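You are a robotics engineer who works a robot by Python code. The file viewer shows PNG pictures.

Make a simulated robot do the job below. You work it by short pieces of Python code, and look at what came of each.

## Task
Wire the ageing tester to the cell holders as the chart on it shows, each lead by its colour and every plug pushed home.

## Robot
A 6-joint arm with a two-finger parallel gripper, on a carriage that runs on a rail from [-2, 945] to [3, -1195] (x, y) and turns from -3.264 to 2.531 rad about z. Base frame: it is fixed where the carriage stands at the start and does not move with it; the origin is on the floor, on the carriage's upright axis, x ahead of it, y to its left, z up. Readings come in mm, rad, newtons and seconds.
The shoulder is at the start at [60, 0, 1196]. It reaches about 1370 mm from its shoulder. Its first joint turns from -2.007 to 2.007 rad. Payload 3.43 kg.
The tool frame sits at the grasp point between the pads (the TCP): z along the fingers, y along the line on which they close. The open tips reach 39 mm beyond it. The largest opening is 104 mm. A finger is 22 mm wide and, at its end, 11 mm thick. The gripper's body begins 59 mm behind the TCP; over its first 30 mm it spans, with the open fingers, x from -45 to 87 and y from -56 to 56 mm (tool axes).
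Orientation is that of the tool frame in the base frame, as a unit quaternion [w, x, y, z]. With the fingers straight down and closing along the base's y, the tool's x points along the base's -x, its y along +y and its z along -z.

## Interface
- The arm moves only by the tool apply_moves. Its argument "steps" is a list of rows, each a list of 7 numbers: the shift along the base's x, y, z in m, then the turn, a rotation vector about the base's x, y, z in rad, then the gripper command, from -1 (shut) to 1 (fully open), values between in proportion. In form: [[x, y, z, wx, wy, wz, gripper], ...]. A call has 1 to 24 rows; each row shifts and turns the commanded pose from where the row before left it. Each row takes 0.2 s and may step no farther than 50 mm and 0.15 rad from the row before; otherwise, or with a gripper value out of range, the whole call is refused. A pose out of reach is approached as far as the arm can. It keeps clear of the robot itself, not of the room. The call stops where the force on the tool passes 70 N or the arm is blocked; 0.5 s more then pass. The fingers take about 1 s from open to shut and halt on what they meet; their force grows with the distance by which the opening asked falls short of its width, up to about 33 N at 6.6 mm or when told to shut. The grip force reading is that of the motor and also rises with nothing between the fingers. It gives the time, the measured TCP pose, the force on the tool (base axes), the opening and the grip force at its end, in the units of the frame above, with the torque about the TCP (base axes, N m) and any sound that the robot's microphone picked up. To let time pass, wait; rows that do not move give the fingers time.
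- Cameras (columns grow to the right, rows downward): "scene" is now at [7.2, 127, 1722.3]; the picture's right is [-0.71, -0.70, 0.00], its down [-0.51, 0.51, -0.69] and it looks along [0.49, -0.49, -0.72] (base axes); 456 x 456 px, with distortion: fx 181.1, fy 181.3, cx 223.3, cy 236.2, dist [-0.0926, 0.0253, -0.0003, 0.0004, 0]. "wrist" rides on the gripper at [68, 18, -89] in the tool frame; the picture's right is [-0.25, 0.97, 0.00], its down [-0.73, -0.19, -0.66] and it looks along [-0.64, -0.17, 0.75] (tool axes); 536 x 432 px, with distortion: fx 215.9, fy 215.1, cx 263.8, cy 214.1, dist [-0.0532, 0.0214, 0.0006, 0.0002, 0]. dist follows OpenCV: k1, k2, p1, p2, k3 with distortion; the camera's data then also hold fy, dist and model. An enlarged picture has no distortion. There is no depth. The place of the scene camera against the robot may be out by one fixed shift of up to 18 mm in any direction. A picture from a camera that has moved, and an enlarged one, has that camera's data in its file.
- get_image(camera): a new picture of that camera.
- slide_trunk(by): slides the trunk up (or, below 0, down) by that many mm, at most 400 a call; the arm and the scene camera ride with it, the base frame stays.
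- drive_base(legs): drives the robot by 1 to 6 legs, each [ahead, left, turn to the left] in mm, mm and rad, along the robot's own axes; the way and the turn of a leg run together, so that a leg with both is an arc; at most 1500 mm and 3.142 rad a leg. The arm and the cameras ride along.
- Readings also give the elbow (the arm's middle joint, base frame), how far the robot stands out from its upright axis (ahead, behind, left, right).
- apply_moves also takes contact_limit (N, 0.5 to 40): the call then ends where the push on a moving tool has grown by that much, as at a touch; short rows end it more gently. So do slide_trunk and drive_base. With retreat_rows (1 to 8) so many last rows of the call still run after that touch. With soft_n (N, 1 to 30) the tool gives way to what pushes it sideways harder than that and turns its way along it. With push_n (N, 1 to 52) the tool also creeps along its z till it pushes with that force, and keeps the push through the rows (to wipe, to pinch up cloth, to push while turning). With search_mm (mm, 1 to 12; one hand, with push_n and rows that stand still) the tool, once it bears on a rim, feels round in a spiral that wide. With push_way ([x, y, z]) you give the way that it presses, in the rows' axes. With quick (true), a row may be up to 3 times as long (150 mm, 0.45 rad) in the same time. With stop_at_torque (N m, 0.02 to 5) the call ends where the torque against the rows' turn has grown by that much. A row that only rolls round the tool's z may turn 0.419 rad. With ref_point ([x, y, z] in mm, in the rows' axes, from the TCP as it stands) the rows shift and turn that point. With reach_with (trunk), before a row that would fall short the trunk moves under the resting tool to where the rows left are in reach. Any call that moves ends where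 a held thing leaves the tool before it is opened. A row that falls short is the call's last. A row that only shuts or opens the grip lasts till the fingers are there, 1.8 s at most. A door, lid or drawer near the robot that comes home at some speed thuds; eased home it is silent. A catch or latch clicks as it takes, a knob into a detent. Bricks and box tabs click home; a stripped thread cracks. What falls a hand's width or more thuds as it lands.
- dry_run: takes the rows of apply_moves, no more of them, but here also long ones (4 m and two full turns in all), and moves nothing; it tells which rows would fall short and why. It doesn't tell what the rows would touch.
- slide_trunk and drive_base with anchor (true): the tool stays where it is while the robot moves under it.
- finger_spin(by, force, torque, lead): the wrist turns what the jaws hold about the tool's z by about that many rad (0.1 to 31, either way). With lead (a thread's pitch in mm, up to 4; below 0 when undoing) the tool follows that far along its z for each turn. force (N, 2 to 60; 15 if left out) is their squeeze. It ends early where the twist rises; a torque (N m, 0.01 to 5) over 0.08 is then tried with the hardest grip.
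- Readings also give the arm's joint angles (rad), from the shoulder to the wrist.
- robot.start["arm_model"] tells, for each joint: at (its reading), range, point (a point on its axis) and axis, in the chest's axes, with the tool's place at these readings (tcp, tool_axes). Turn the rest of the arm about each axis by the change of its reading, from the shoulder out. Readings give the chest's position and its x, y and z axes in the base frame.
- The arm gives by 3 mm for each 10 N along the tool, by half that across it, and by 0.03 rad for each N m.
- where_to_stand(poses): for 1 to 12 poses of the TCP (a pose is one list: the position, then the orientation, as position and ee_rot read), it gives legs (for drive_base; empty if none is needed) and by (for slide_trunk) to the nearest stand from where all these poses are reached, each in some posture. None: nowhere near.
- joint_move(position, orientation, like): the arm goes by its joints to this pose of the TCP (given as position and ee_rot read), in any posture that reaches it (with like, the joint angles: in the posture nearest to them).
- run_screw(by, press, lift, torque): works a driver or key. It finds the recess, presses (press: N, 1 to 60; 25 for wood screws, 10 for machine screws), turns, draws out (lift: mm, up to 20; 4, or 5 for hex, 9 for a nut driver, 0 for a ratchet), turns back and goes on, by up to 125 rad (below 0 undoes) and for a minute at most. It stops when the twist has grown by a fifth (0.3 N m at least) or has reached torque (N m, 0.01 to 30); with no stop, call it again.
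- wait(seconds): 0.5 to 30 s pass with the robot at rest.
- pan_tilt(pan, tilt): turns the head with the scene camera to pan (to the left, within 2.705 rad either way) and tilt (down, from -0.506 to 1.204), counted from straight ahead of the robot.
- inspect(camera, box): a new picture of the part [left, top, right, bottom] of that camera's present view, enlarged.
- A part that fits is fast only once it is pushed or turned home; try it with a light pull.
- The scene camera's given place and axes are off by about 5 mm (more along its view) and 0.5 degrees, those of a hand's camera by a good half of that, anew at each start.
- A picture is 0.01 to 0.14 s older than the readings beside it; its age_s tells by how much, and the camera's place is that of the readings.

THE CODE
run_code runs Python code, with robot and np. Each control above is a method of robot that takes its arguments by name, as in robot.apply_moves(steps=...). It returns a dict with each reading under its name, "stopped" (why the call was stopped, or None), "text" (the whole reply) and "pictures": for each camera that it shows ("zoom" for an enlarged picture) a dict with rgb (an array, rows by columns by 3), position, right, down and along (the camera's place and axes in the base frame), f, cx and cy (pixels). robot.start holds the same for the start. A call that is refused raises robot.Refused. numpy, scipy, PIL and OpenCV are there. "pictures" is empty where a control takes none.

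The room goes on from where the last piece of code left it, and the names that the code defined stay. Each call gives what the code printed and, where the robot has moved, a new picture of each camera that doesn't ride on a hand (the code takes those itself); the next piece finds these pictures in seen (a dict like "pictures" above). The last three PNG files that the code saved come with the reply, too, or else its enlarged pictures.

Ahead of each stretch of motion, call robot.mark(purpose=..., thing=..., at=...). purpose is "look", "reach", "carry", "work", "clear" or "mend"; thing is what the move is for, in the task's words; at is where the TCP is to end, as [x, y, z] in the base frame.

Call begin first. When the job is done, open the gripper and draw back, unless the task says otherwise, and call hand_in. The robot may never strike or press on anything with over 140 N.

Request:
begin()

```text
The code runs in /workdir/runs/start0.
time: 0.0
position: [392.1, -43.4, 1314.1]
ee_rot: [-0.003, 0.061, 0.998, 0.0]
contact_force: [0.0, -0.6, 0.0]
wrist_torque: [-0.03, 0.03, 0.01]
opening: 103.8
grip_force: 0.0
joint angles: [0.133, -0.007, 0.0, 2.56, -0.002, 0.593, -0.009]
elbow: [99.2, -4.6, 1885.5]
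trunk travel left (down, up): [-811.0, 179.0]
robot x, y, heading: [-1.7, 4.9, 0.003]
stands out: [457.0, 295.0, 1176.0, 1425.0]
chest position: [0.1, 0.7, 1195.3]
chest axes: [[1.0, 0.0, 0.0], [0.0, 1.0, 0.0], [0.0, 0.0, 1.0]]
head pan, tilt: [-0.789, 0.805]
at 0 s; pictures: scene
```

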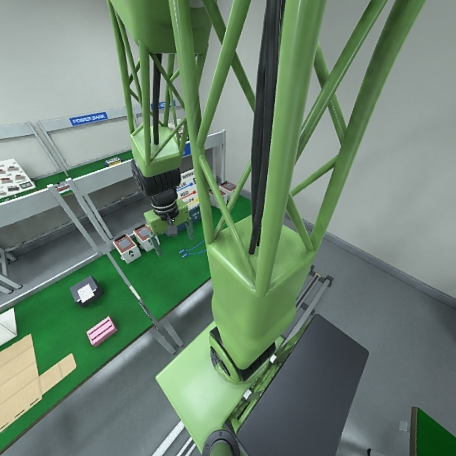

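```python
import json
print({k:(v if k!='pictures' else None) for k,v in robot.start.items()})
from PIL import Image
def save(p,name,scale=1):
    im=Image.fromarray(np.asarray(p['rgb']).astype(np.uint8))
    if scale!=1: im=im.resize((int(im.width*scale),int(im.height*scale)),Image.LANCZOS)
    im.save(name)
r=robot.get_image(camera='wrist')
w=r['pictures']['wrist']
print({k:v for k,v in w.items() if k!='rgb'})
save(w,'w0.png',2)
r=robot.inspect(camera='scene',box=[100,150,250,300])
z=r['pictures']['zoom']
print({k:v for k,v in z.items() if k!='rgb'}, z['rgb'].shape)
save(z,'z0.png')
```

```text
{'stopped': None, 'text': 'time: 0.0\nposition: [392.1, -43.4, 1314.1]\nee_rot: [-0.003, 0.061, 0.998, 0.0]\ncontact_force: [0.0, -0.6, 0.0]\nwrist_torque: [-0.03, 0.03, 0.01]\nopening: 103.8\ngrip_force: 0.0\njoint angles: [0.133, -0.007, 0.0, 2.56, -0.002, 0.593, -0.009]\nelbow: [99.2, -4.6, 1885.5]\ntrunk travel left (down, up): [-811.0, 179.0]\nrobot x, y, heading: [-1.7, 4.9, 0.003]\nstands out: [457.0, 295.0, 1176.0, 1425.0]\nchest position: [0.1, 0.7, 1195.3]\nchest axes: [[1.0, 0.0, 0.0], [0.0, 1.0, 0.0], [0.0, 0.0, 1.0]]\nhead pan, tilt: [-0.789, 0.805]', 'time': 0.0, 'position': [392.1, -43.4, 1314.1], 'ee_rot': [-0.003, 0.061, 0.998, 0.0], 'contact_force': [0.0, -0.6, 0.0], 'wrist_torque': [-0.03, 0.03, 0.01], 'opening': 103.8, 'grip_force': 0.0, 'joint angles': [0.133, -0.007, 0.0, 2.56, -0.002, 0.593, -0.009], 'elbow': [99.2, -4.6, 1885.5], 'trunk travel left (down, up)': [-811.0, 179.0], 'robot x, y, heading': [-1.7, 4.9, 0.003], 'stands out': [457.0, 295.0, 1176.0, 1425.0], 'chest position': [0.1, 0.7, 1195.3], 'chest axes': [[1.0, 0.0, 0.0], [0.0, 1.0, 0.0], [0.0, 0.0, 1.0]], 'head pan, tilt': [-0.789, 0.805], 'pictures': None, 'arm_model': {'at': [0.1323, -0.00716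, 0.0, 2.56005, -0.00244, 0.59341, -0.00785], 'range': [[-1.95477, 1.95477], [-0.31416, 2.70526], [0.0, 0.0], [0.03491, 2.56563], [-2.86234, 2.86234], [-2.00713, 2.00713], [-3.00197, 3.00197]], 'point': [[60.0, 0.0, -100.0], [60.0, 0.0, 0.0], [58.5, 0.2, 207.0], [101.2, -5.5, 690.3], [220.4, -21.3, 593.7], [392.6, -44.2, 333.5], [392.3, -44.3, 263.5]], 'axis': [[0.0, 0.0, -1.0], [0.1319, 0.9913, 0.0], [0.0, 0.0, 0.0], [0.1319, 0.9913, 0.0], [0.5504, -0.0732, -0.8317], [0.1298, 0.9915, -0.0014], [-0.0049, -0.0007, -1.0]], 'slides': [False, False, False, False, False, False, False], 'tcp': [391.5, -44.4, 119.0], 'tool_axes': [[-0.9925, 0.122, 0.0048], [0.122, 0.9925, -0.0013], [-0.0049, -0.0007, -1.0]]}}
{'position': array([ 326.3,  -18. , 1404.1]), 'right': array([ 0.3684,  0.9296, -0.0024]), 'down': array([ 0.7042, -0.2774,  0.6536]), 'along': array([ 0.607 , -0.2425, -0.7568]), 'f': 215.9, 'cx': 263.8, 'cy': 214.1, 'fy': 215.1, 'dist': array([-0.0532,  0.0214,  0.0006,  0.0002,  0.    ]), 'model': 'radial', 'age_s': 0.037}
{'position': array([   7.2,  127. , 1722.3]), 'right': array([-0.7097, -0.7045,  0.    ]), 'down': array([-0.5075,  0.5112, -0.6937]), 'along': array([ 0.4887, -0.4923, -0.7203]), 'f': 521.4, 'cx': 377.0, 'cy': 262.6, 'age_s': 0.022} (456, 456, 3)
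at 0 s; pictures: w0.png, z0.png
```

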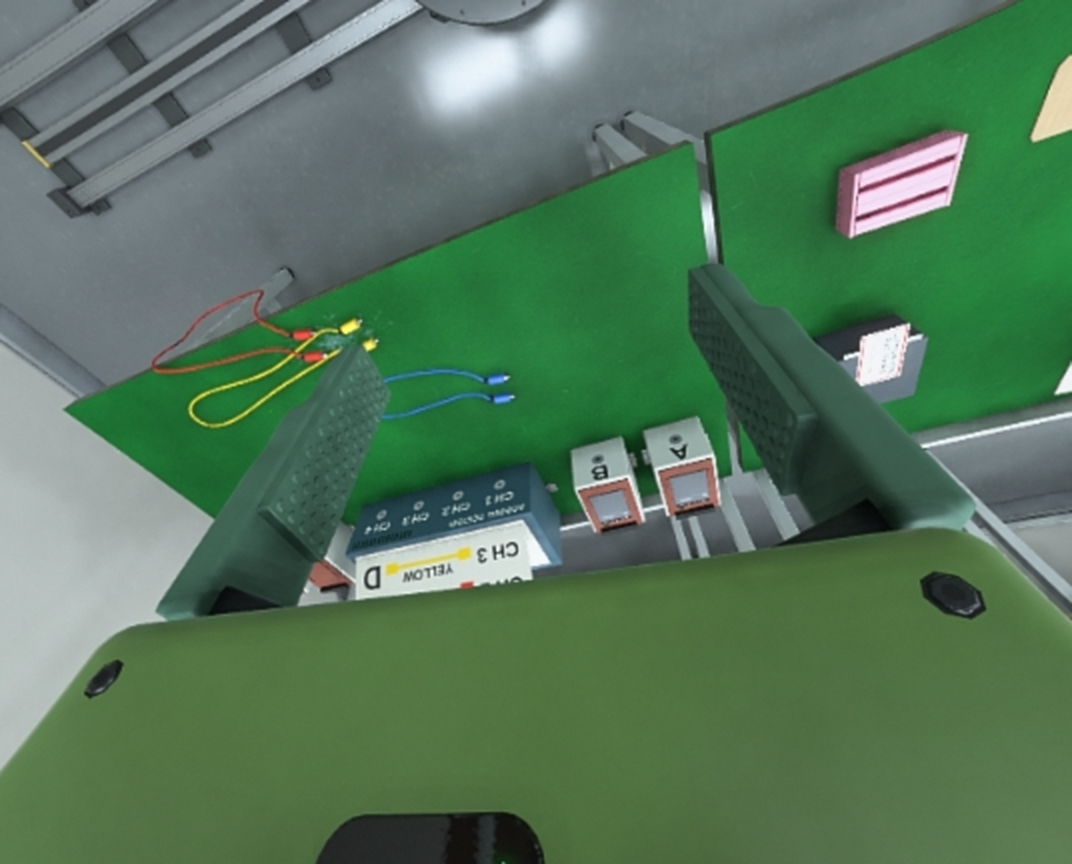

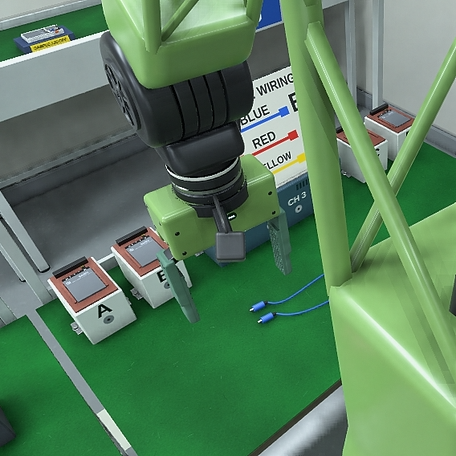

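```python
def zoom(cam,box,name=None,scale=1):
    r=robot.inspect(camera=cam,box=[int(b) for b in box]); z=r['pictures']['zoom']
    if name: save(z,name,scale)
    return z
S0=seen['scene'] if 'scene' in globals().get('seen',{}) else robot.get_image(camera='scene')['pictures']['scene']
W0=w
za=zoom('wrist',[60,130,210,230],'za.png',2)
zb=zoom('wrist',[160,215,290,310],'zb.png',2)
zc=zoom('scene',[160,160,235,235],'zc.png',2)
print(za['rgb'].shape,zb['rgb'].shape,zc['rgb'].shape)
```

```text
(434, 536, 3) (434, 536, 3) (456, 456, 3)
at 0 s; pictures: za.png, zb.png, zc.png
```

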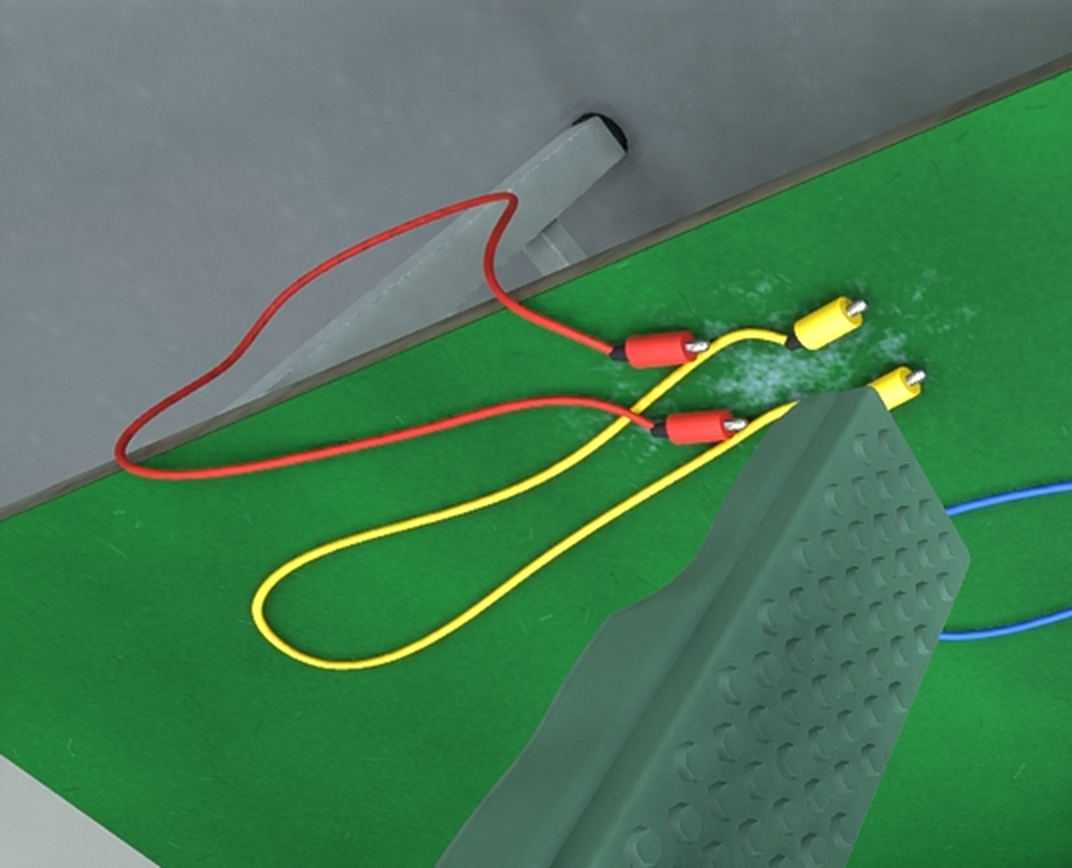

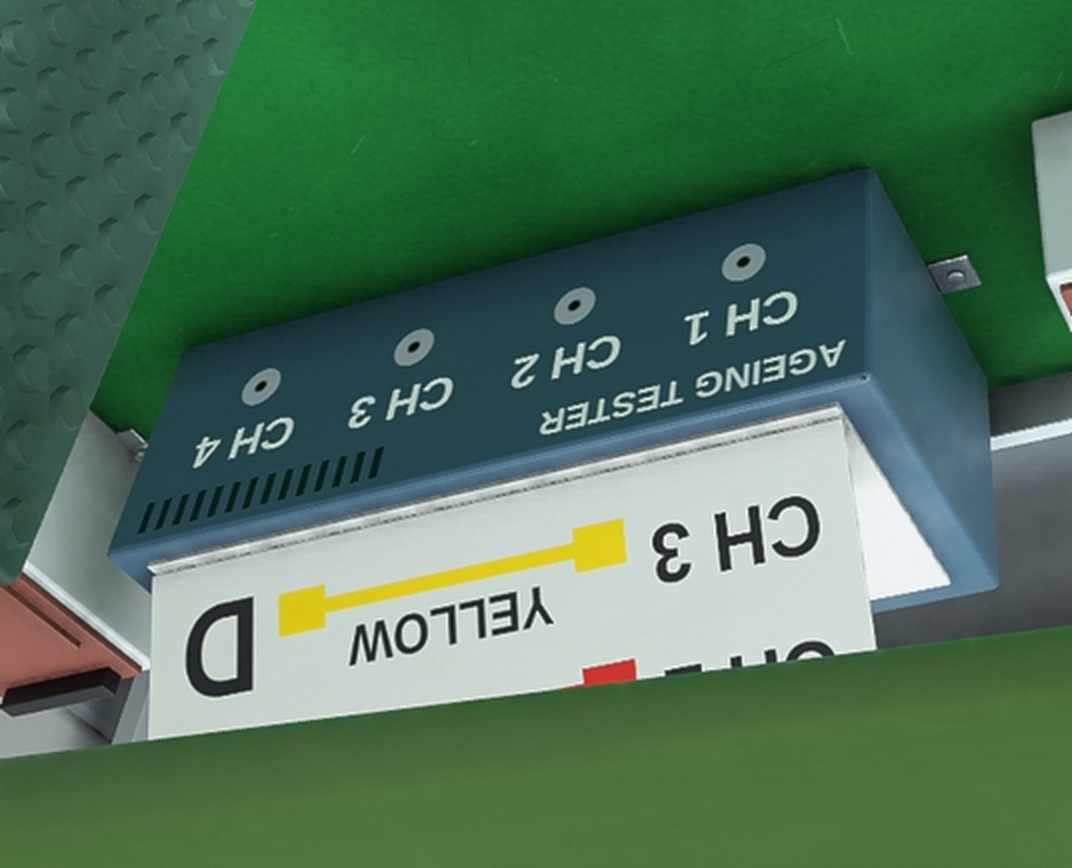

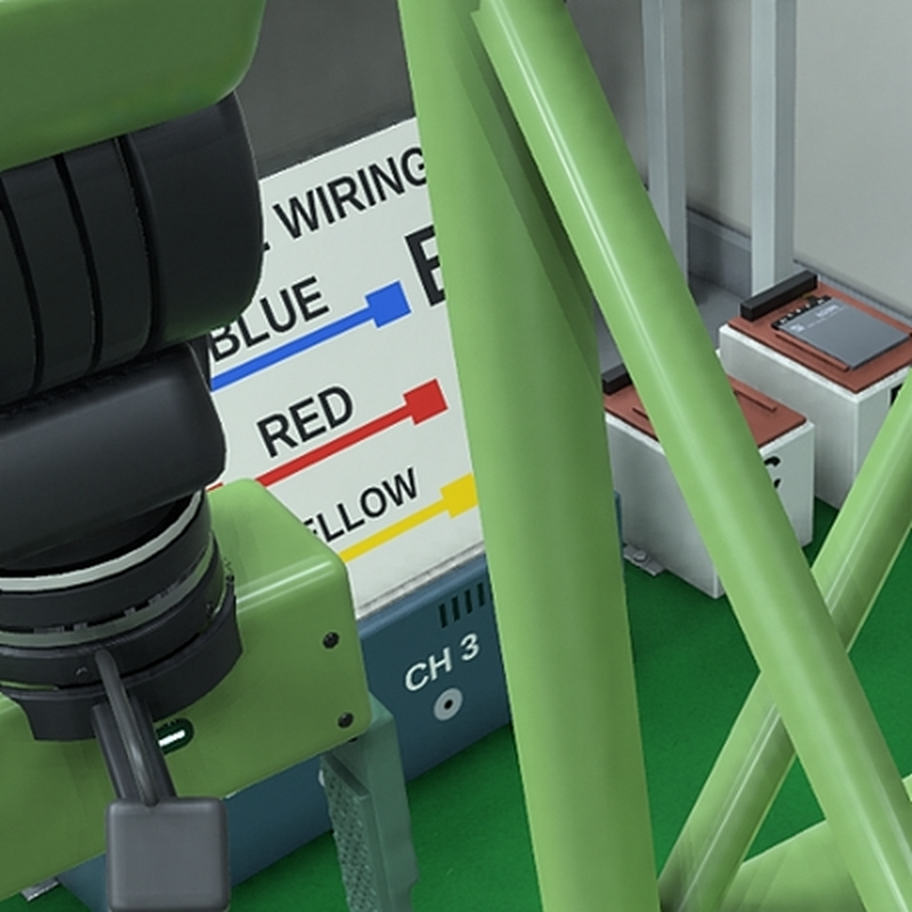

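```python
import cv2
from scipy.spatial.transform import Rotation as Rot
def ray(p,u,v,scale=1):
    u=(u+0.5)/scale-0.5; v=(v+0.5)/scale-0.5
    fx=p['f']; fy=p.get('fy',fx)
    if 'dist' in p and p['dist'] is not None:
        K=np.array([[fx,0,p['cx']],[0,fy,p['cy']],[0,0,1.]])
        x,y=cv2.undistortPointsIter(np.array([[[u,v]]],float),K,np.array(p['dist'],float),None,None,(3,100,1e-9))[0,0]
    else: x=(u-p['cx'])/fx; y=(v-p['cy'])/fy
    d=x*np.array(p['right'])+y*np.array(p['down'])+np.array(p['along'])
    return np.array(p['position'],float), d/np.linalg.norm(d)
def proj(p,X,scale=1):
    X=np.atleast_2d(np.array(X,float))-np.array(p['position'])
    c=np.stack([X@np.array(p['right']),X@np.array(p['down']),X@np.array(p['along'])],1)
    fx=p['f']; fy=p.get('fy',fx)
    K=np.array([[fx,0,p['cx']],[0,fy,p['cy']],[0,0,1.]])
    d=np.array(p['dist'],float) if p.get('dist') is not None else np.zeros(5)
    uv=cv2.projectPoints(c.reshape(-1,1,3),np.zeros(3),np.zeros(3),K,d)[0].reshape(-1,2)
    return (uv+0.5)*scale-0.5
def tri(*rays):
    A=np.zeros((3,3)); b=np.zeros(3)
    for o,d in rays:
        M=np.eye(3)-np.outer(d,d); A+=M; b+=M@o
    X=np.linalg.solve(A,b)
    return X,[round(float(np.linalg.norm((np.eye(3)-np.outer(d,d))@(X-o))),2) for o,d in rays]
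def onz(r,z):
    o,d=r; return o+d*(z-o[2])/d[2]
def onplane(r,P,n):
    o,d=r; n=np.array(n,float); return o+d*((np.array(P)-o)@n)/(d@n)
np.set_printoptions(precision=1,suppress=True)
print('CH3',tri(ray(zb,413,346,2),ray(zc,448,704,2)))
zd=zoom('scene',[110,215,215,285],'zd.png',2)
ze=zoom('wrist',[230,170,370,280],'ze.png',2)
print(zd['rgb'].shape,ze['rgb'].shape)
```

```text
CH3 (array([ 800.1, -410. ,  929.7]), [0.37, 0.37])
(456, 456, 3) (434, 536, 3)
at 0 s; pictures: zd.png, ze.png
```

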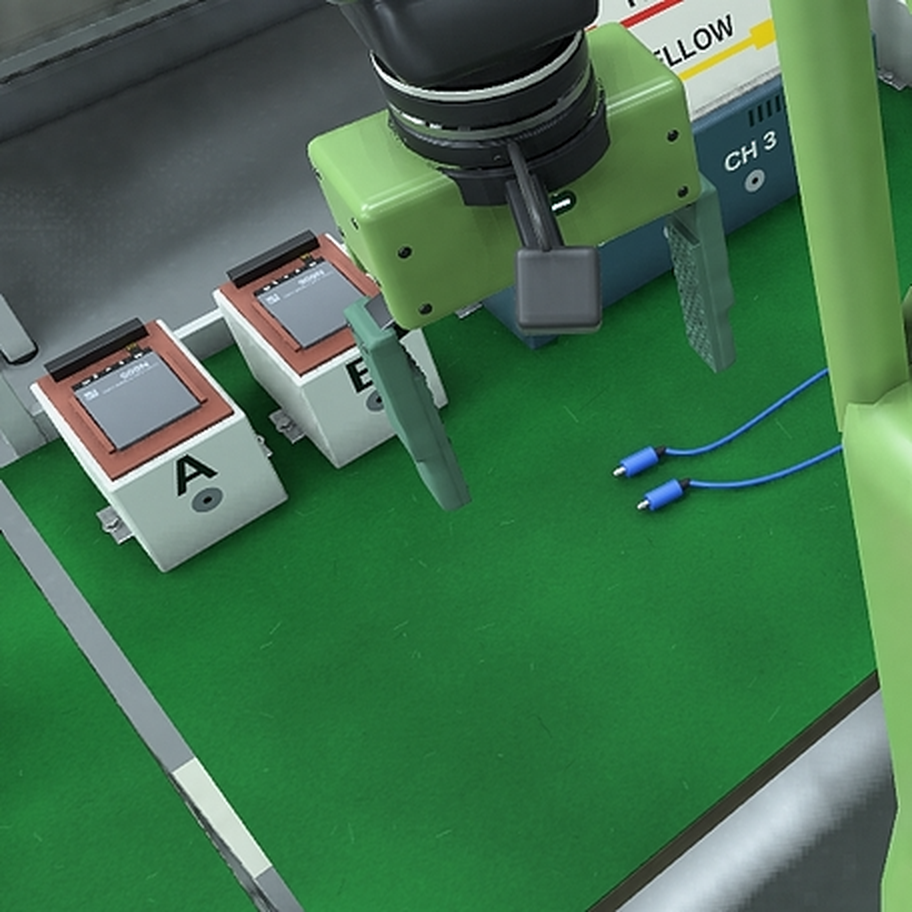

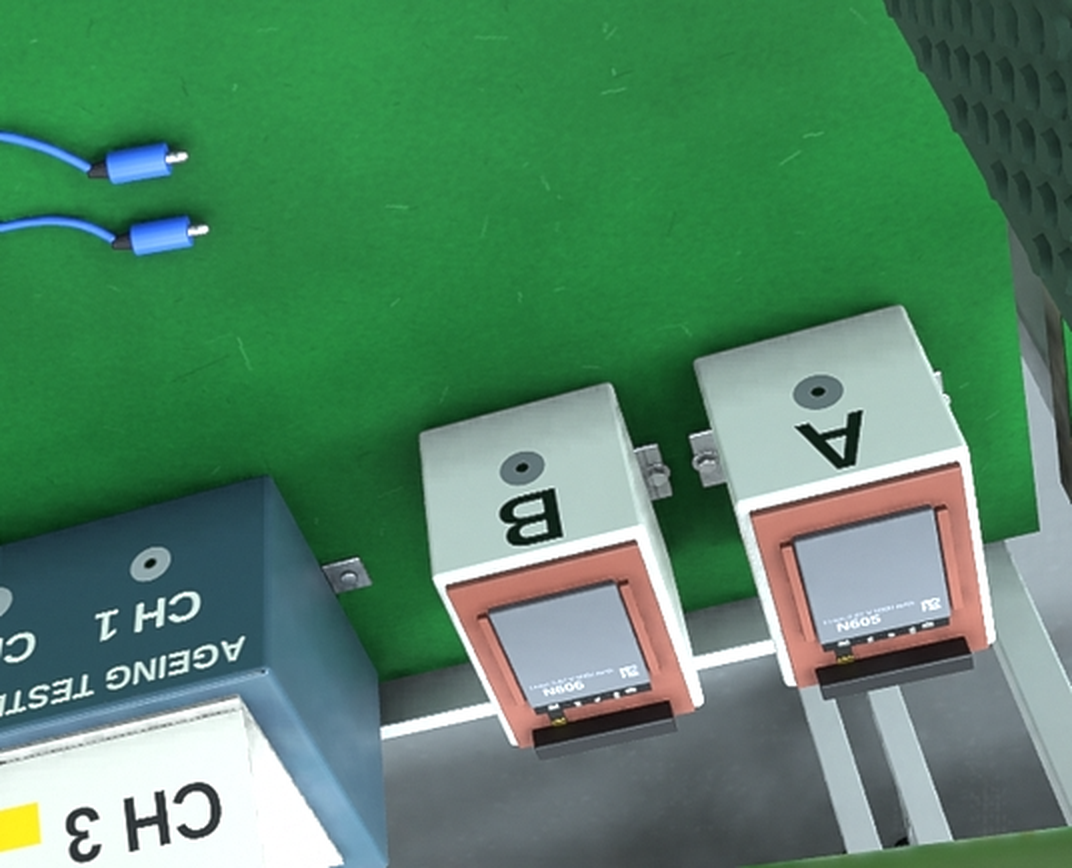

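```python
print('A',tri(ray(ze,818,391,2),ray(zd,207,499,2)))
print('B',tri(ray(ze,522,467,2),ray(zd,379,399,2)))
print('A corner bottom left',tri(ray(ze,903,306,2),ray(zd,165,572,2)))
print('A corner bottom right',tri(ray(ze,695,360,2),ray(zd,288,497,2)))
print('A corner top left',tri(ray(ze,967,447,2),ray(zd,108,489,2)))
print('A corner top right',tri(ray(ze,737,503,2),ray(zd,247,421,2)))
print('B corner bottom left',tri(ray(ze,611,383,2),ray(zd,339,468,2)))
print('tester corner bottom left',tri(ray(ze,270,477,2),ray(zd,535,349,2)))
print('blue near tip',tri(ray(ze,187,156,2),ray(zd,638,508,2)))
print('blue far tip',tri(ray(ze,208,229,2),ray(zd,614,474,2)))
print('blue near body',tri(ray(ze,137,163,2),ray(zd,664,496,2)))
print('blue far body',tri(ray(ze,160,235,2),ray(zd,640,462,2)))
print('blue near tail',tri(ray(ze,90,172,2),ray(zd,690,485,2)))
print('blue far tail',tri(ray(ze,114,243,2),ray(zd,665,451,2)))
```

```text
A (array([945.2,  39.9, 791.2]), [1.64, 1.64])
B (array([1006.7, -123.8,  728.3]), [1.41, 1.41])
A corner bottom left (array([934.4,  92.4, 758.1]), [2.34, 2.34])
A corner bottom right (array([956. , -13.4, 734.4]), [1.12, 1.12])
A corner top left (array([938.3,  92.5, 857.9]), [1.79, 1.79])
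A corner top right (array([946.7, -12.9, 844.6]), [5.06, 5.06])
B corner bottom left (array([965.4, -60.6, 723.4]), [1.65, 1.65])
tester corner bottom left (array([1343.9, -410.2,  324.5]), [1.08, 1.08])
blue near tip (array([ 716.3, -204.6,  764.7]), [4.62, 4.62])
blue far tip (array([ 766.8, -215.4,  753.5]), [4.66, 4.66])
blue near body (array([ 704. , -223.5,  775.7]), [5.33, 5.33])
blue far body (array([ 747.3, -231.3,  773.6]), [5.11, 5.11])
blue near tail (array([ 702.8, -247.3,  770.5]), [5.65, 5.65])
blue far tail (array([ 738.1, -250.7,  780.3]), [5.6, 5.6])
at 0 s; pictures: none, as the robot has not moved
```

```python
zf=zoom('scene',[60,260,200,400],'zf.png',2)
zg=zoom('wrist',[330,40,500,180],'zg.png',2)
```

```text
at 0 s; pictures: zf.png, zg.png
```

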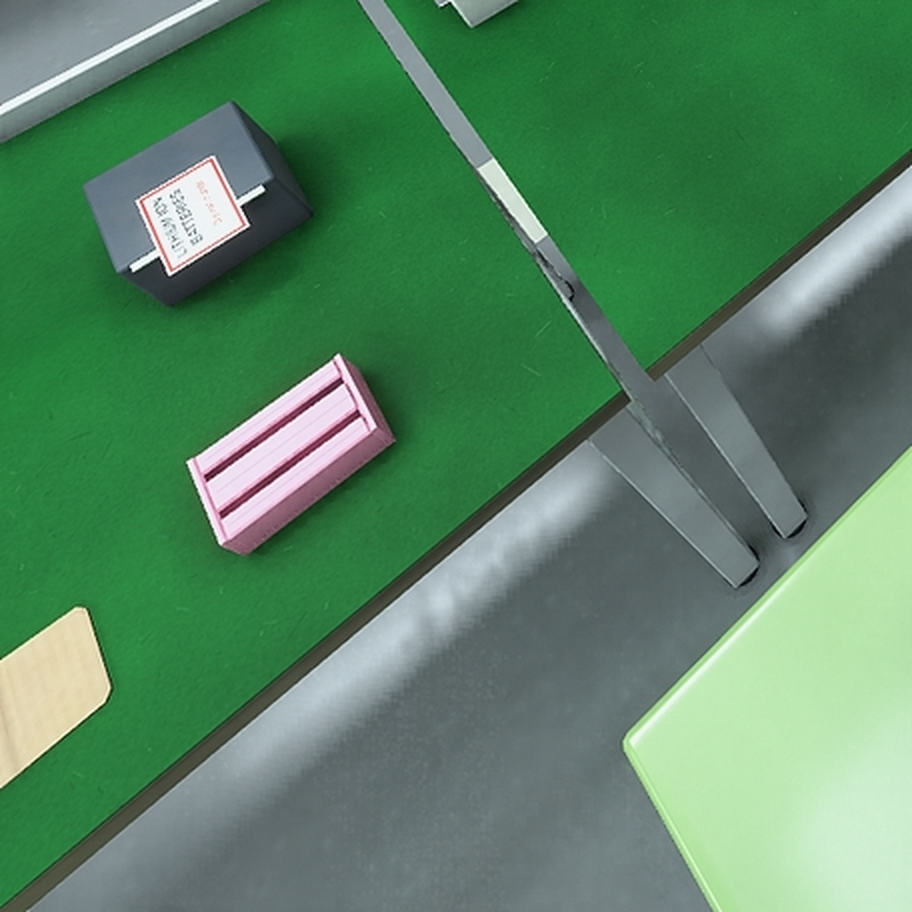

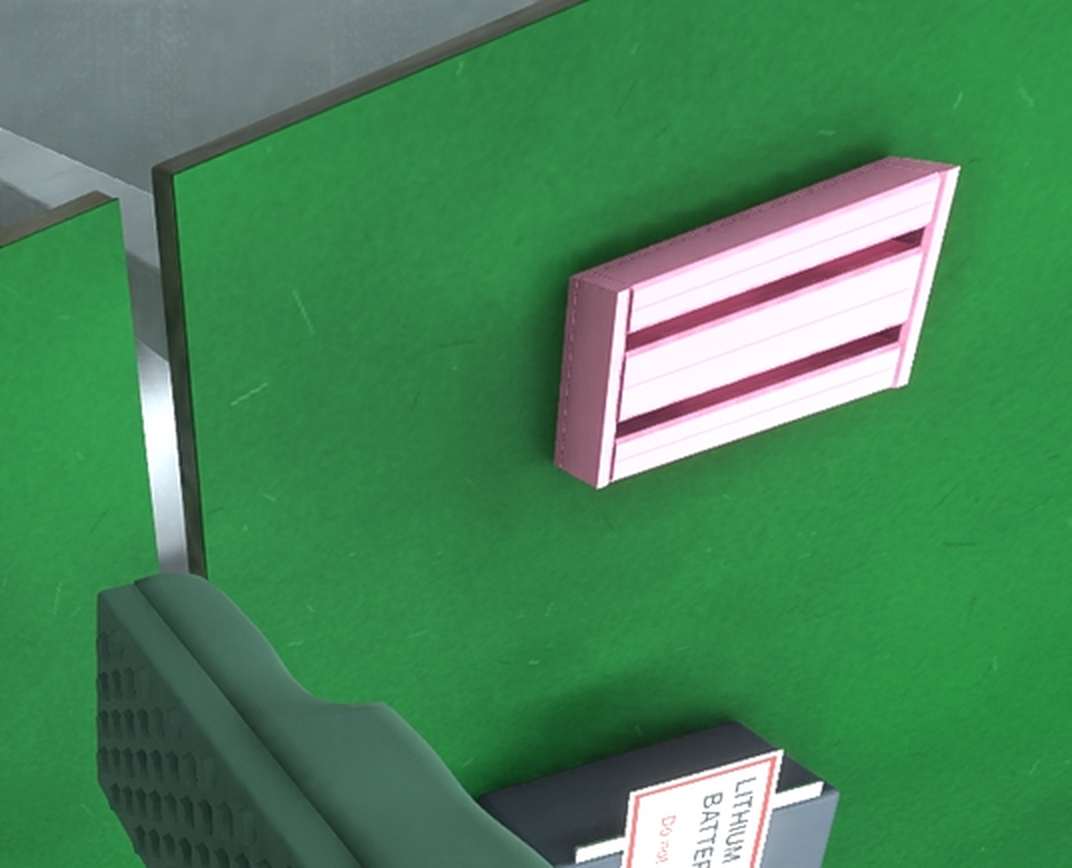

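```python
print('tbl L corner',tri(ray(zg,175,175,2),ray(zf,622,390,2)))
print('tbl R corner',tri(ray(zg,118,199,2),ray(zf,645,371,2)))
print('pink bot near-left',tri(ray(zg,890,156,2),ray(zf,243,556,2)))
print('pink bot near-right',tri(ray(zg,570,278,2),ray(zf,396,438,2)))
print('pink top near-left',tri(ray(zg,959,167,2),ray(zf,219,544,2)))
print('pink top far-left',tri(ray(zg,907,385,2),ray(zf,187,461,2)))
print('pink top far-right',tri(ray(zg,598,488,2),ray(zf,339,354,2)))
for H in (780,800,820):
    print('H',H)
    for n,(p,u,v,h) in dict(tblR=(zg,118,199,0),Abl=(ze,903,306,0),Abr=(ze,695,360,0),Bbl=(ze,611,383,0),Bbr=(ze,420,434,0),Tbl=(zb,874,168,0),Tbr=(zb,186,349,0),bn=(ze,137,163,8),bf=(ze,160,235,8),r1=(za,657,349,8),r1tip=(za,708,345,8),r2=(za,698,427,8),r2tip=(za,746,425,8),y1=(za,826,323,8),y1tip=(za,866,305,8),y2tip=(za,925,376,8)).items():
        print('  ',n,onz(ray(p,u,v,2),H+h))
```

```text
tbl L corner (array([467.7, 166.6, 779.6]), [0.96, 0.96])
tbl R corner (array([468.1, 145.1, 777.8]), [1.31, 1.31])
pink bot near-left (array([563.9, 428.5, 782.6]), [0.19, 0.19])
pink bot near-right (array([563.1, 314. , 783.3]), [0.12, 0.12])
pink top near-left (array([563. , 426.8, 819.1]), [0.51, 0.51])
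pink top far-left (array([641.9, 427.1, 817.6]), [1.52, 1.52])
pink top far-right (array([643.1, 315.7, 812.8]), [0.92, 0.92])
H 780
   tblR [466.6 143.5 780. ]
   Abl [916.9  89.  780. ]
   Abr [914.5 -13.6 780. ]
   Bbl [914.3 -57.  780. ]
   Bbr [ 912.9 -159.4  780. ]
   Tbl [ 913.5 -243.7  780. ]
   Tbr [ 906.1 -653.6  780. ]
   bn [ 696.1 -224.8  788. ]
   bf [ 737.2 -231.6  788. ]
   r1 [ 500.4 -479.6  788. ]
   r1tip [ 507.4 -456.2  788. ]
   r2 [ 541.1 -490.1  788. ]
   r2tip [ 548.7 -467.8  788. ]
   y1 [ 518.3 -398.4  788. ]
   y1tip [ 517.5 -376.   788. ]
   y2tip [ 558.  -372.1  788. ]
H 800
   tblR [462.1 138.3 800. ]
   Abl [898.   85.6 800. ]
   Abr [895.6 -13.8 800. ]
   Bbl [895.5 -55.7 800. ]
   Bbr [ 894.1 -154.9  800. ]
   Tbl [ 894.7 -236.4  800. ]
   Tbr [ 887.5 -633.2  800. ]
   bn [ 684.1 -218.1  808. ]
   bf [ 723.9 -224.6  808. ]
   r1 [ 494.7 -464.6  808. ]
   r1tip [ 501.6 -442.   808. ]
   r2 [ 534.1 -474.7  808. ]
   r2tip [ 541.5 -453.2  808. ]
   y1 [ 512.  -386.1  808. ]
   y1tip [ 511.3 -364.4  808. ]
   y2tip [ 550.5 -360.6  808. ]
H 820
   tblR [457.6 133.1 820. ]
   Abl [879.   82.1 820. ]
   Abr [876.8 -13.9 820. ]
   Bbl [876.6 -54.5 820. ]
   Bbr [ 875.3 -150.4  820. ]
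   Tbl [ 875.8 -229.2  820. ]
   Tbr [ 869.  -612.9  820. ]
   bn [ 672.1 -211.4  828. ]
   bf [ 710.5 -217.7  828. ]
   r1 [ 489.1 -449.7  828. ]
   r1tip [ 495.7 -427.8  828. ]
   r2 [ 527.2 -459.4  828. ]
   r2tip [ 534.3 -438.6  828. ]
   y1 [ 505.8 -373.7  828. ]
   y1tip [ 505.1 -352.7  828. ]
   y2tip [ 542.9 -349.1  828. ]
at 0 s; pictures: none, as the robot has not moved
```

```python
robot.mark(purpose='reach',thing='red lead plug',at=[392,-343,1314])
r=robot.drive_base(legs=[[0,-300,0]])
print(r['text'])
W1=robot.get_image(camera='wrist')['pictures']['wrist']; save(W1,'w1.png',2)
```

```text
time: 2.3
position: [391.5, -347.3, 1313.9]
ee_rot: [-0.002, 0.063, 0.998, -0.001]
contact_force: [0.6, 0.0, 0.2]
wrist_torque: [0.03, -0.02, 0.03]
opening: 103.8
grip_force: 0.2
joint angles: [0.133, -0.007, 0.0, 2.56, -0.002, 0.593, -0.009]
elbow: [101.4, -308.5, 1885.6]
trunk travel left (down, up): [-811.0, 179.0]
robot x, y, heading: [1.4, -296.8, -0.007]
stands out: [457.0, 295.0, 1477.0, 1125.0]
chest position: [-0.2, -300.9, 1196.2]
chest axes: [[1.0, -0.0051, 0.0], [0.0051, 1.0, 0.0001], [0.0, -0.0001, 1.0]]
head pan, tilt: [-0.789, 0.805]
at 2 s; pictures: scene, w1.png
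```

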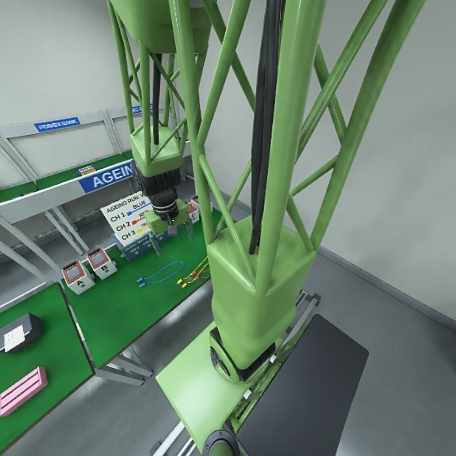

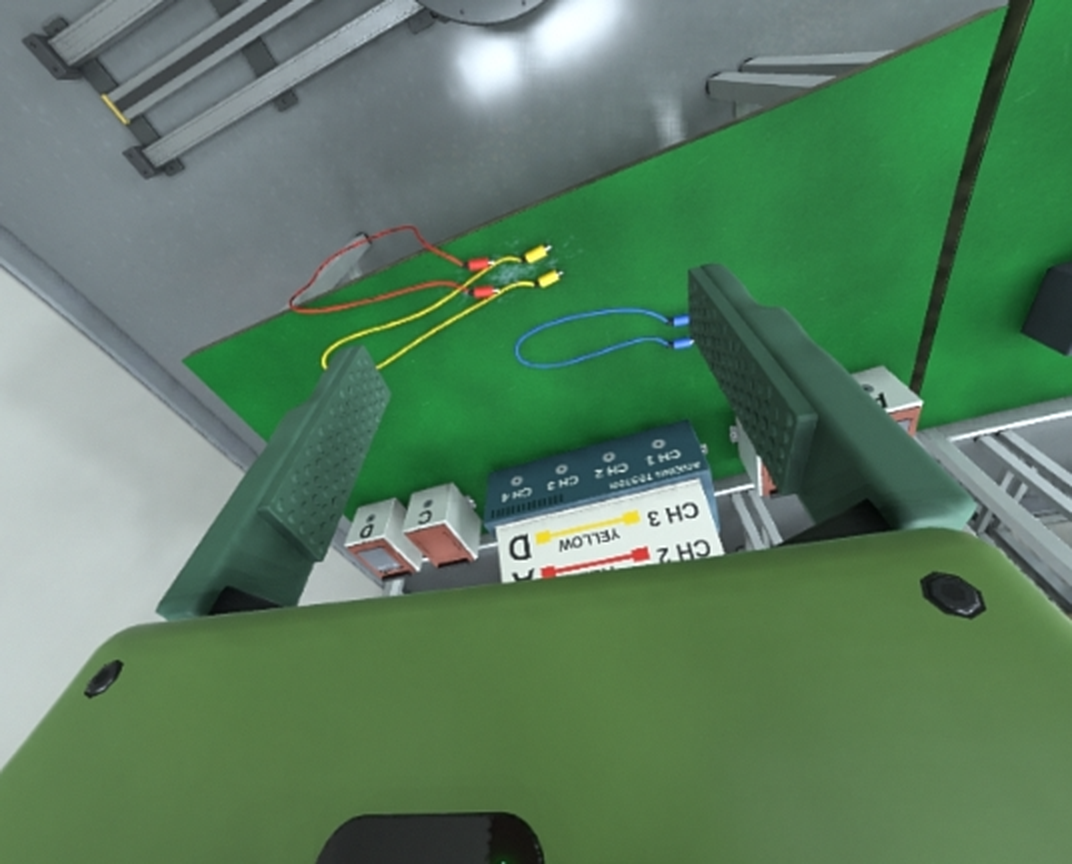

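```python
z1a=zoom('wrist',[235,205,365,305],'z1a.png',2)
z1b=zoom('wrist',[200,100,300,170],'z1b.png',2)
z1c=zoom('wrist',[165,228,255,298],'z1c.png',2)
```

```text
at 2 s; pictures: z1a.png, z1b.png, z1c.png
```

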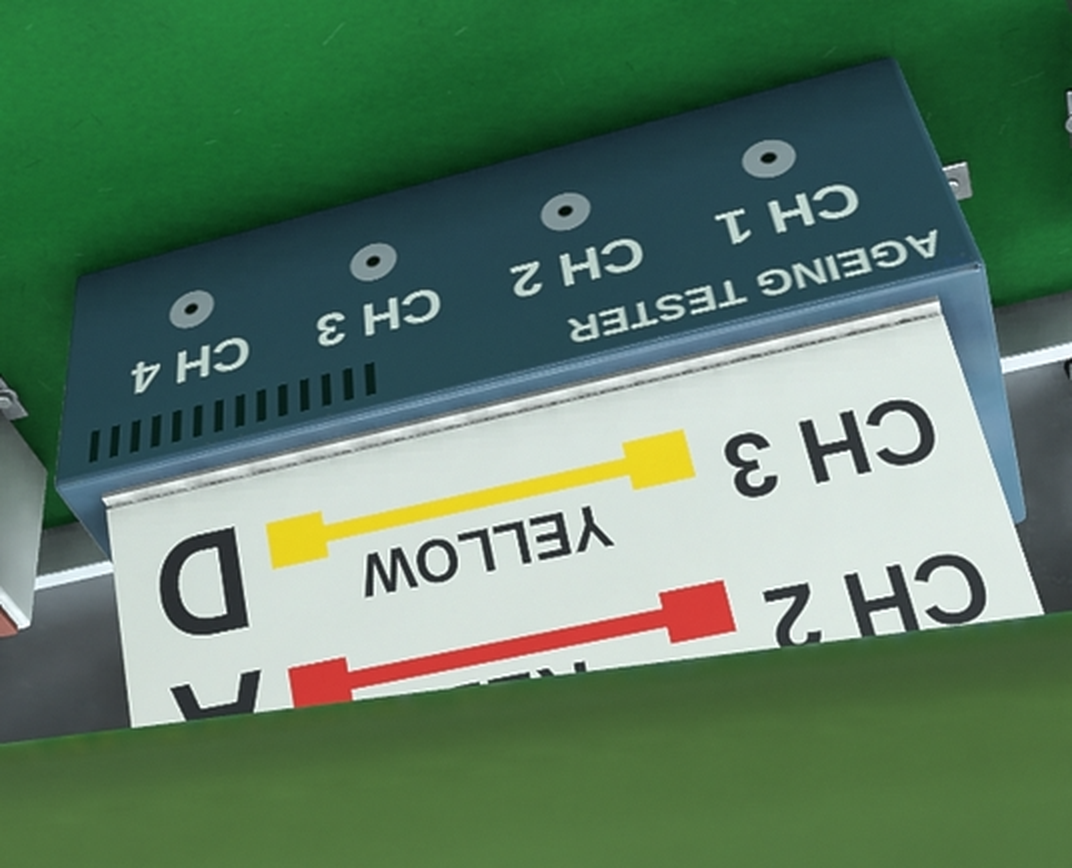

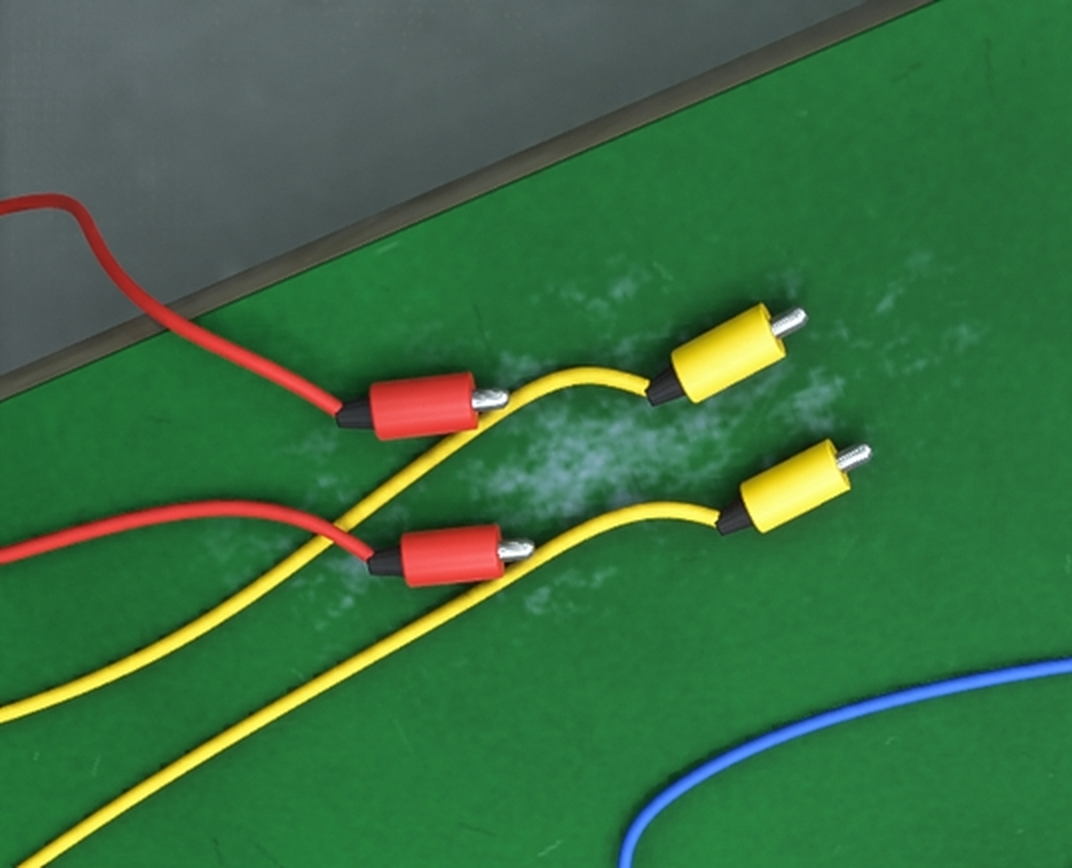

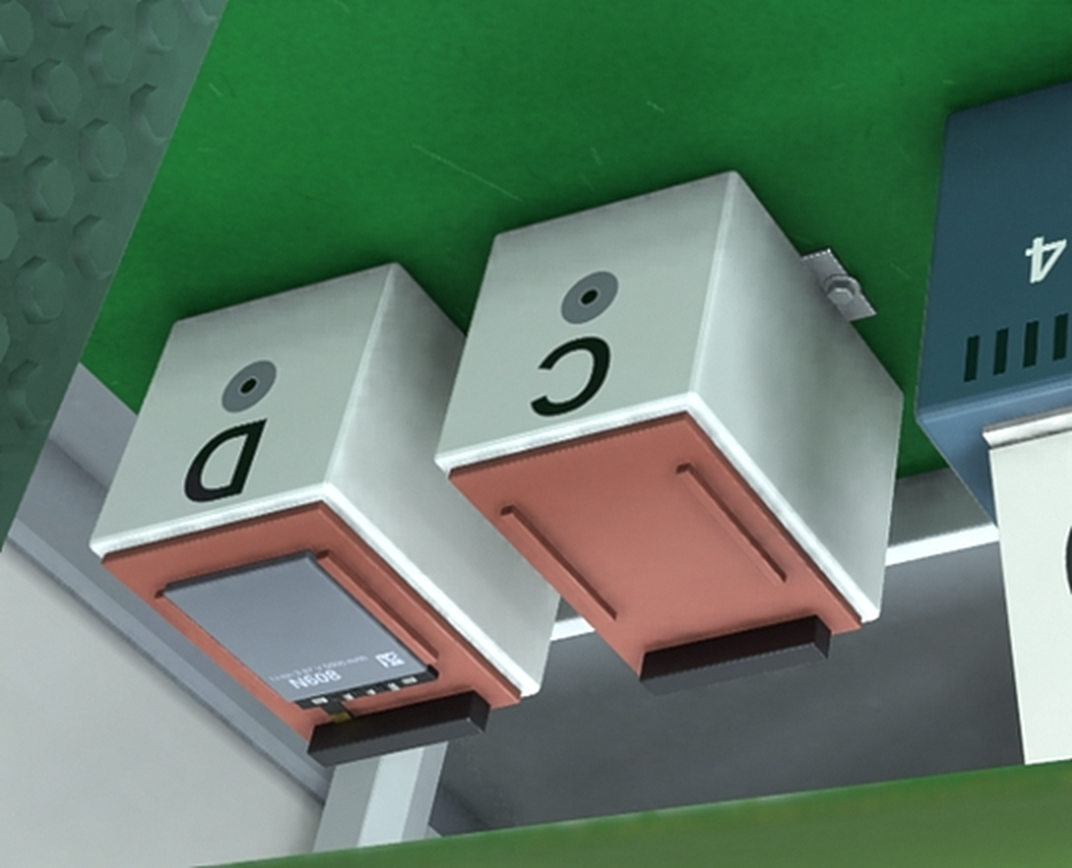

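```python
z1d=zoom('scene',[95,180,175,260],'z1d.png',2)
z1e=zoom('wrist',[135,100,360,200],'z1e.png',2)
z1f=zoom('scene',[130,235,215,310],'z1f.png',2)
```

```text
at 2 s; pictures: z1d.png, z1e.png, z1f.png
```

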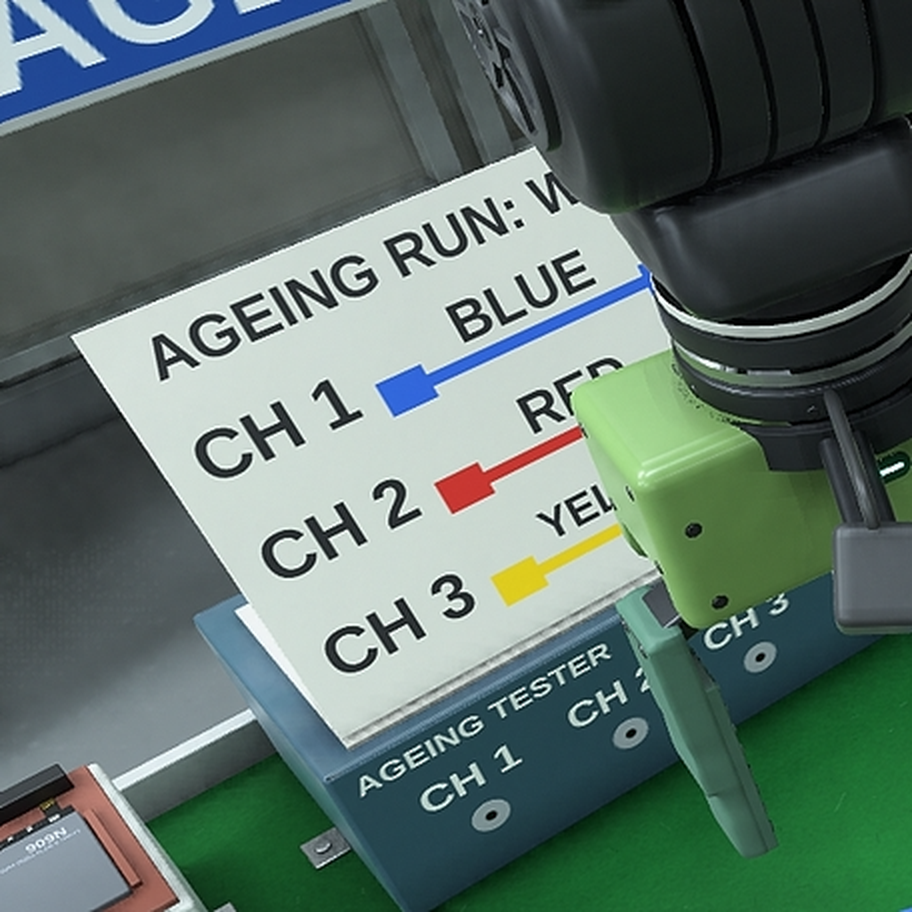

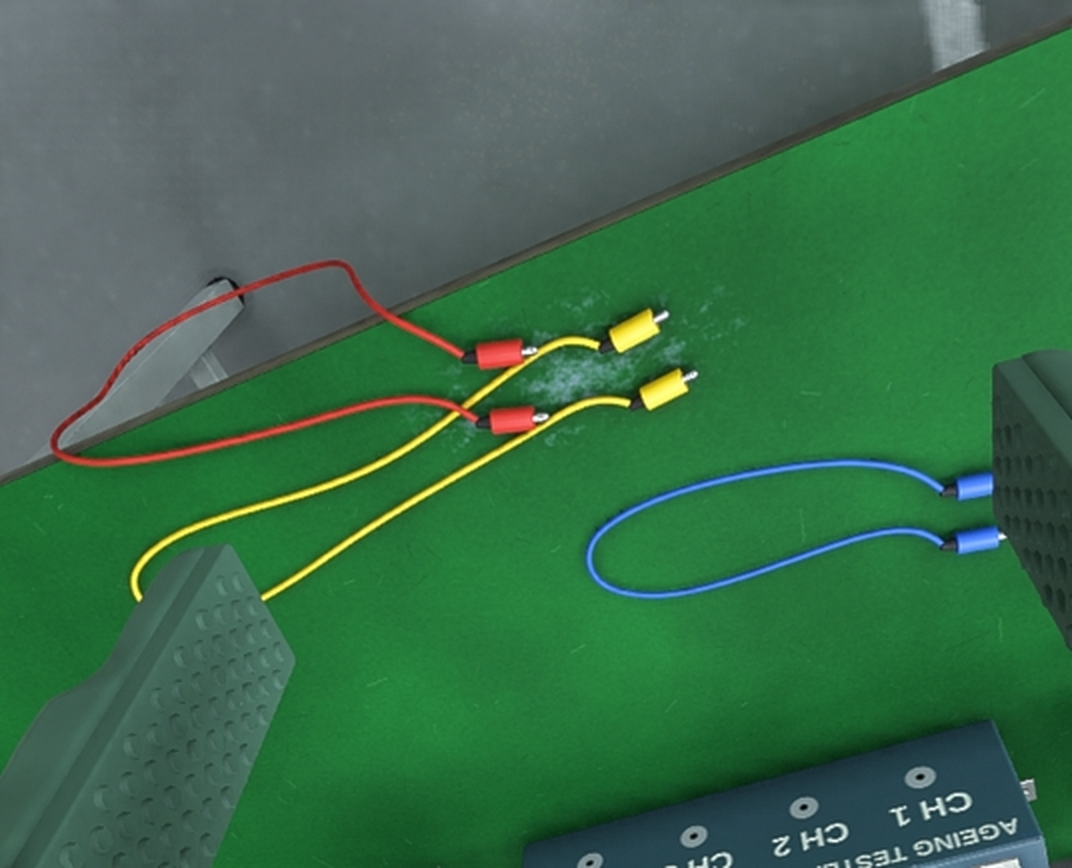

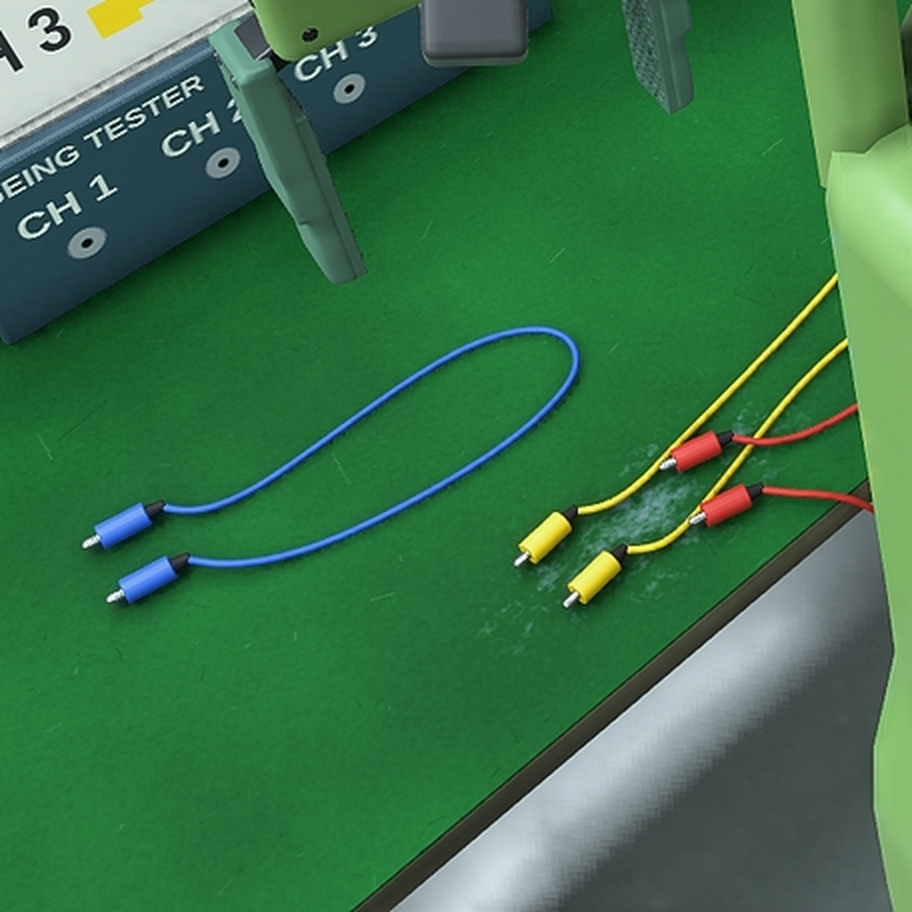

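```python
for n,a,b in [('CH1',(zb,743,261),(z1a,768,158)),('CH2',(zb,574,305),(z1a,565,211)),('CH3',(zb,413,346),(z1a,373,261)),('CH4',(zb,261,386),(z1a,191,309)),
  ('Tbl',(zb,874,168),(z1a,894,57)),('Tbr',(zb,186,349),(z1a,79,276)),('Ttl',(zb,865,378),(z1a,977,266)),('Ttr',(zb,109,552),(z1a,56,482)),('chartbl',(zb,838,405),(z1a,938,298)),('chartbr',(zb,149,568),(z1a,103,498)),('chartY',(zb,623,519),(z1a,683,431)),
  ('r1',(za,657,349),(z1b,423,406)),('r1tip',(za,708,345),(z1b,509,398)),('r1tail',(za,612,353),(z1b,337,416)),
  ('r2',(za,698,427),(z1b,452,555)),('r2tip',(za,746,425),(z1b,535,548)),('r2tail',(za,654,430),(z1b,369,564)),
  ('y1',(za,826,323),(z1b,728,353)),('y1tip',(za,866,305),(z1b,806,314)),('y1tail',(za,789,344),(z1b,650,394)),('y2tip',(za,925,376),(z1b,871,450)),
  ('bn tail',(ze,90,172),(z1e,944,492)),('bf tail',(ze,114,243),(z1e,943,546))]:
    print(n,tri(ray(*a,2),ray(*b,2)))
```

```text
CH1 (array([ 889.7, -301.3,  845.5]), [1.6, 1.6])
CH2 (array([ 888.4, -391. ,  845.6]), [1.51, 1.51])
CH3 (array([ 886.9, -480.6,  845.7]), [1.6, 1.6])
CH4 (array([ 887.1, -570.9,  844.7]), [1.52, 1.52])
Tbl (array([ 894.8, -236.2,  801.3]), [0.99, 0.99])
Tbr (array([ 888. , -632.7,  801.5]), [1.32, 1.32])
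Ttl (array([ 891.7, -239.8,  930.3]), [1.02, 1.02])
Ttr (array([ 888.2, -634.3,  925.8]), [1.16, 1.16])
chartbl (array([ 901.9, -256.5,  932.7]), [0.97, 0.97])
chartbr (array([ 897.8, -615.3,  933.2]), [1.0, 1.0])
chartY (array([ 915.3, -365.2,  956. ]), [1.32, 1.32])
r1 (array([ 496.6, -464.6,  808.7]), [1.97, 1.97])
r1tip (array([ 503.9, -443.6,  806.4]), [1.79, 1.79])
r1tail (array([ 491.6, -487.4,  805.3]), [1.91, 1.91])
r2 (array([ 535.9, -475.1,  808.1]), [1.71, 1.71])
r2tip (array([ 542.9, -453.5,  808. ]), [1.34, 1.34])
r2tail (array([ 530.9, -498.2,  804.7]), [1.8, 1.8])
y1 (array([ 514. , -386.6,  807.7]), [1.78, 1.78])
y1tip (array([ 512.9, -364.9,  807.5]), [1.34, 1.34])
y1tail (array([ 516.7, -409.2,  806.5]), [1.64, 1.64])
y2tip (array([ 551.6, -360.8,  808.1]), [1.15, 1.15])
bn tail (array([ 681.1, -238.7,  810.7]), [1.63, 1.63])
bf tail (array([ 721.5, -245.9,  809.1]), [1.56, 1.56])
at 2 s; pictures: none, as the robot has not moved
```

```python
def q2R(q): return Rot.from_quat([q[1],q[2],q[3],q[0]]).as_matrix()
def R2q(R):
    x,y,z,w_=Rot.from_matrix(R).as_quat(); return [w_,x,y,z]
last=r
def pose(r=None):
    r=r or last
    return np.array(r['position'],float), q2R(r['ee_rot'])
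P,R=pose()
print('cam in tool',R.T@(W1['position']-P)); 
with np.printoptions(precision=4): print(R.T@W1['right'],R.T@W1['down'],R.T@W1['along'])
fa=zoom('wrist',[150,160,210,220],'fa.png',2)
fb=zoom('wrist',[330,120,400,180],'fb.png',2)
fc=zoom('wrist',[225,112,290,160],'fc.png',2)
print(fa['rgb'].shape,fb['rgb'].shape,fc['rgb'].shape)
```

```text
cam in tool [ 68.2  17.9 -88.9]
[-0.2533  0.9673 -0.0006] [-0.73   -0.1915 -0.6561] [-0.6349 -0.1658  0.7547]
(434, 536, 3) (434, 536, 3) (434, 536, 3)
at 2 s; pictures: fa.png, fb.png, fc.png
```

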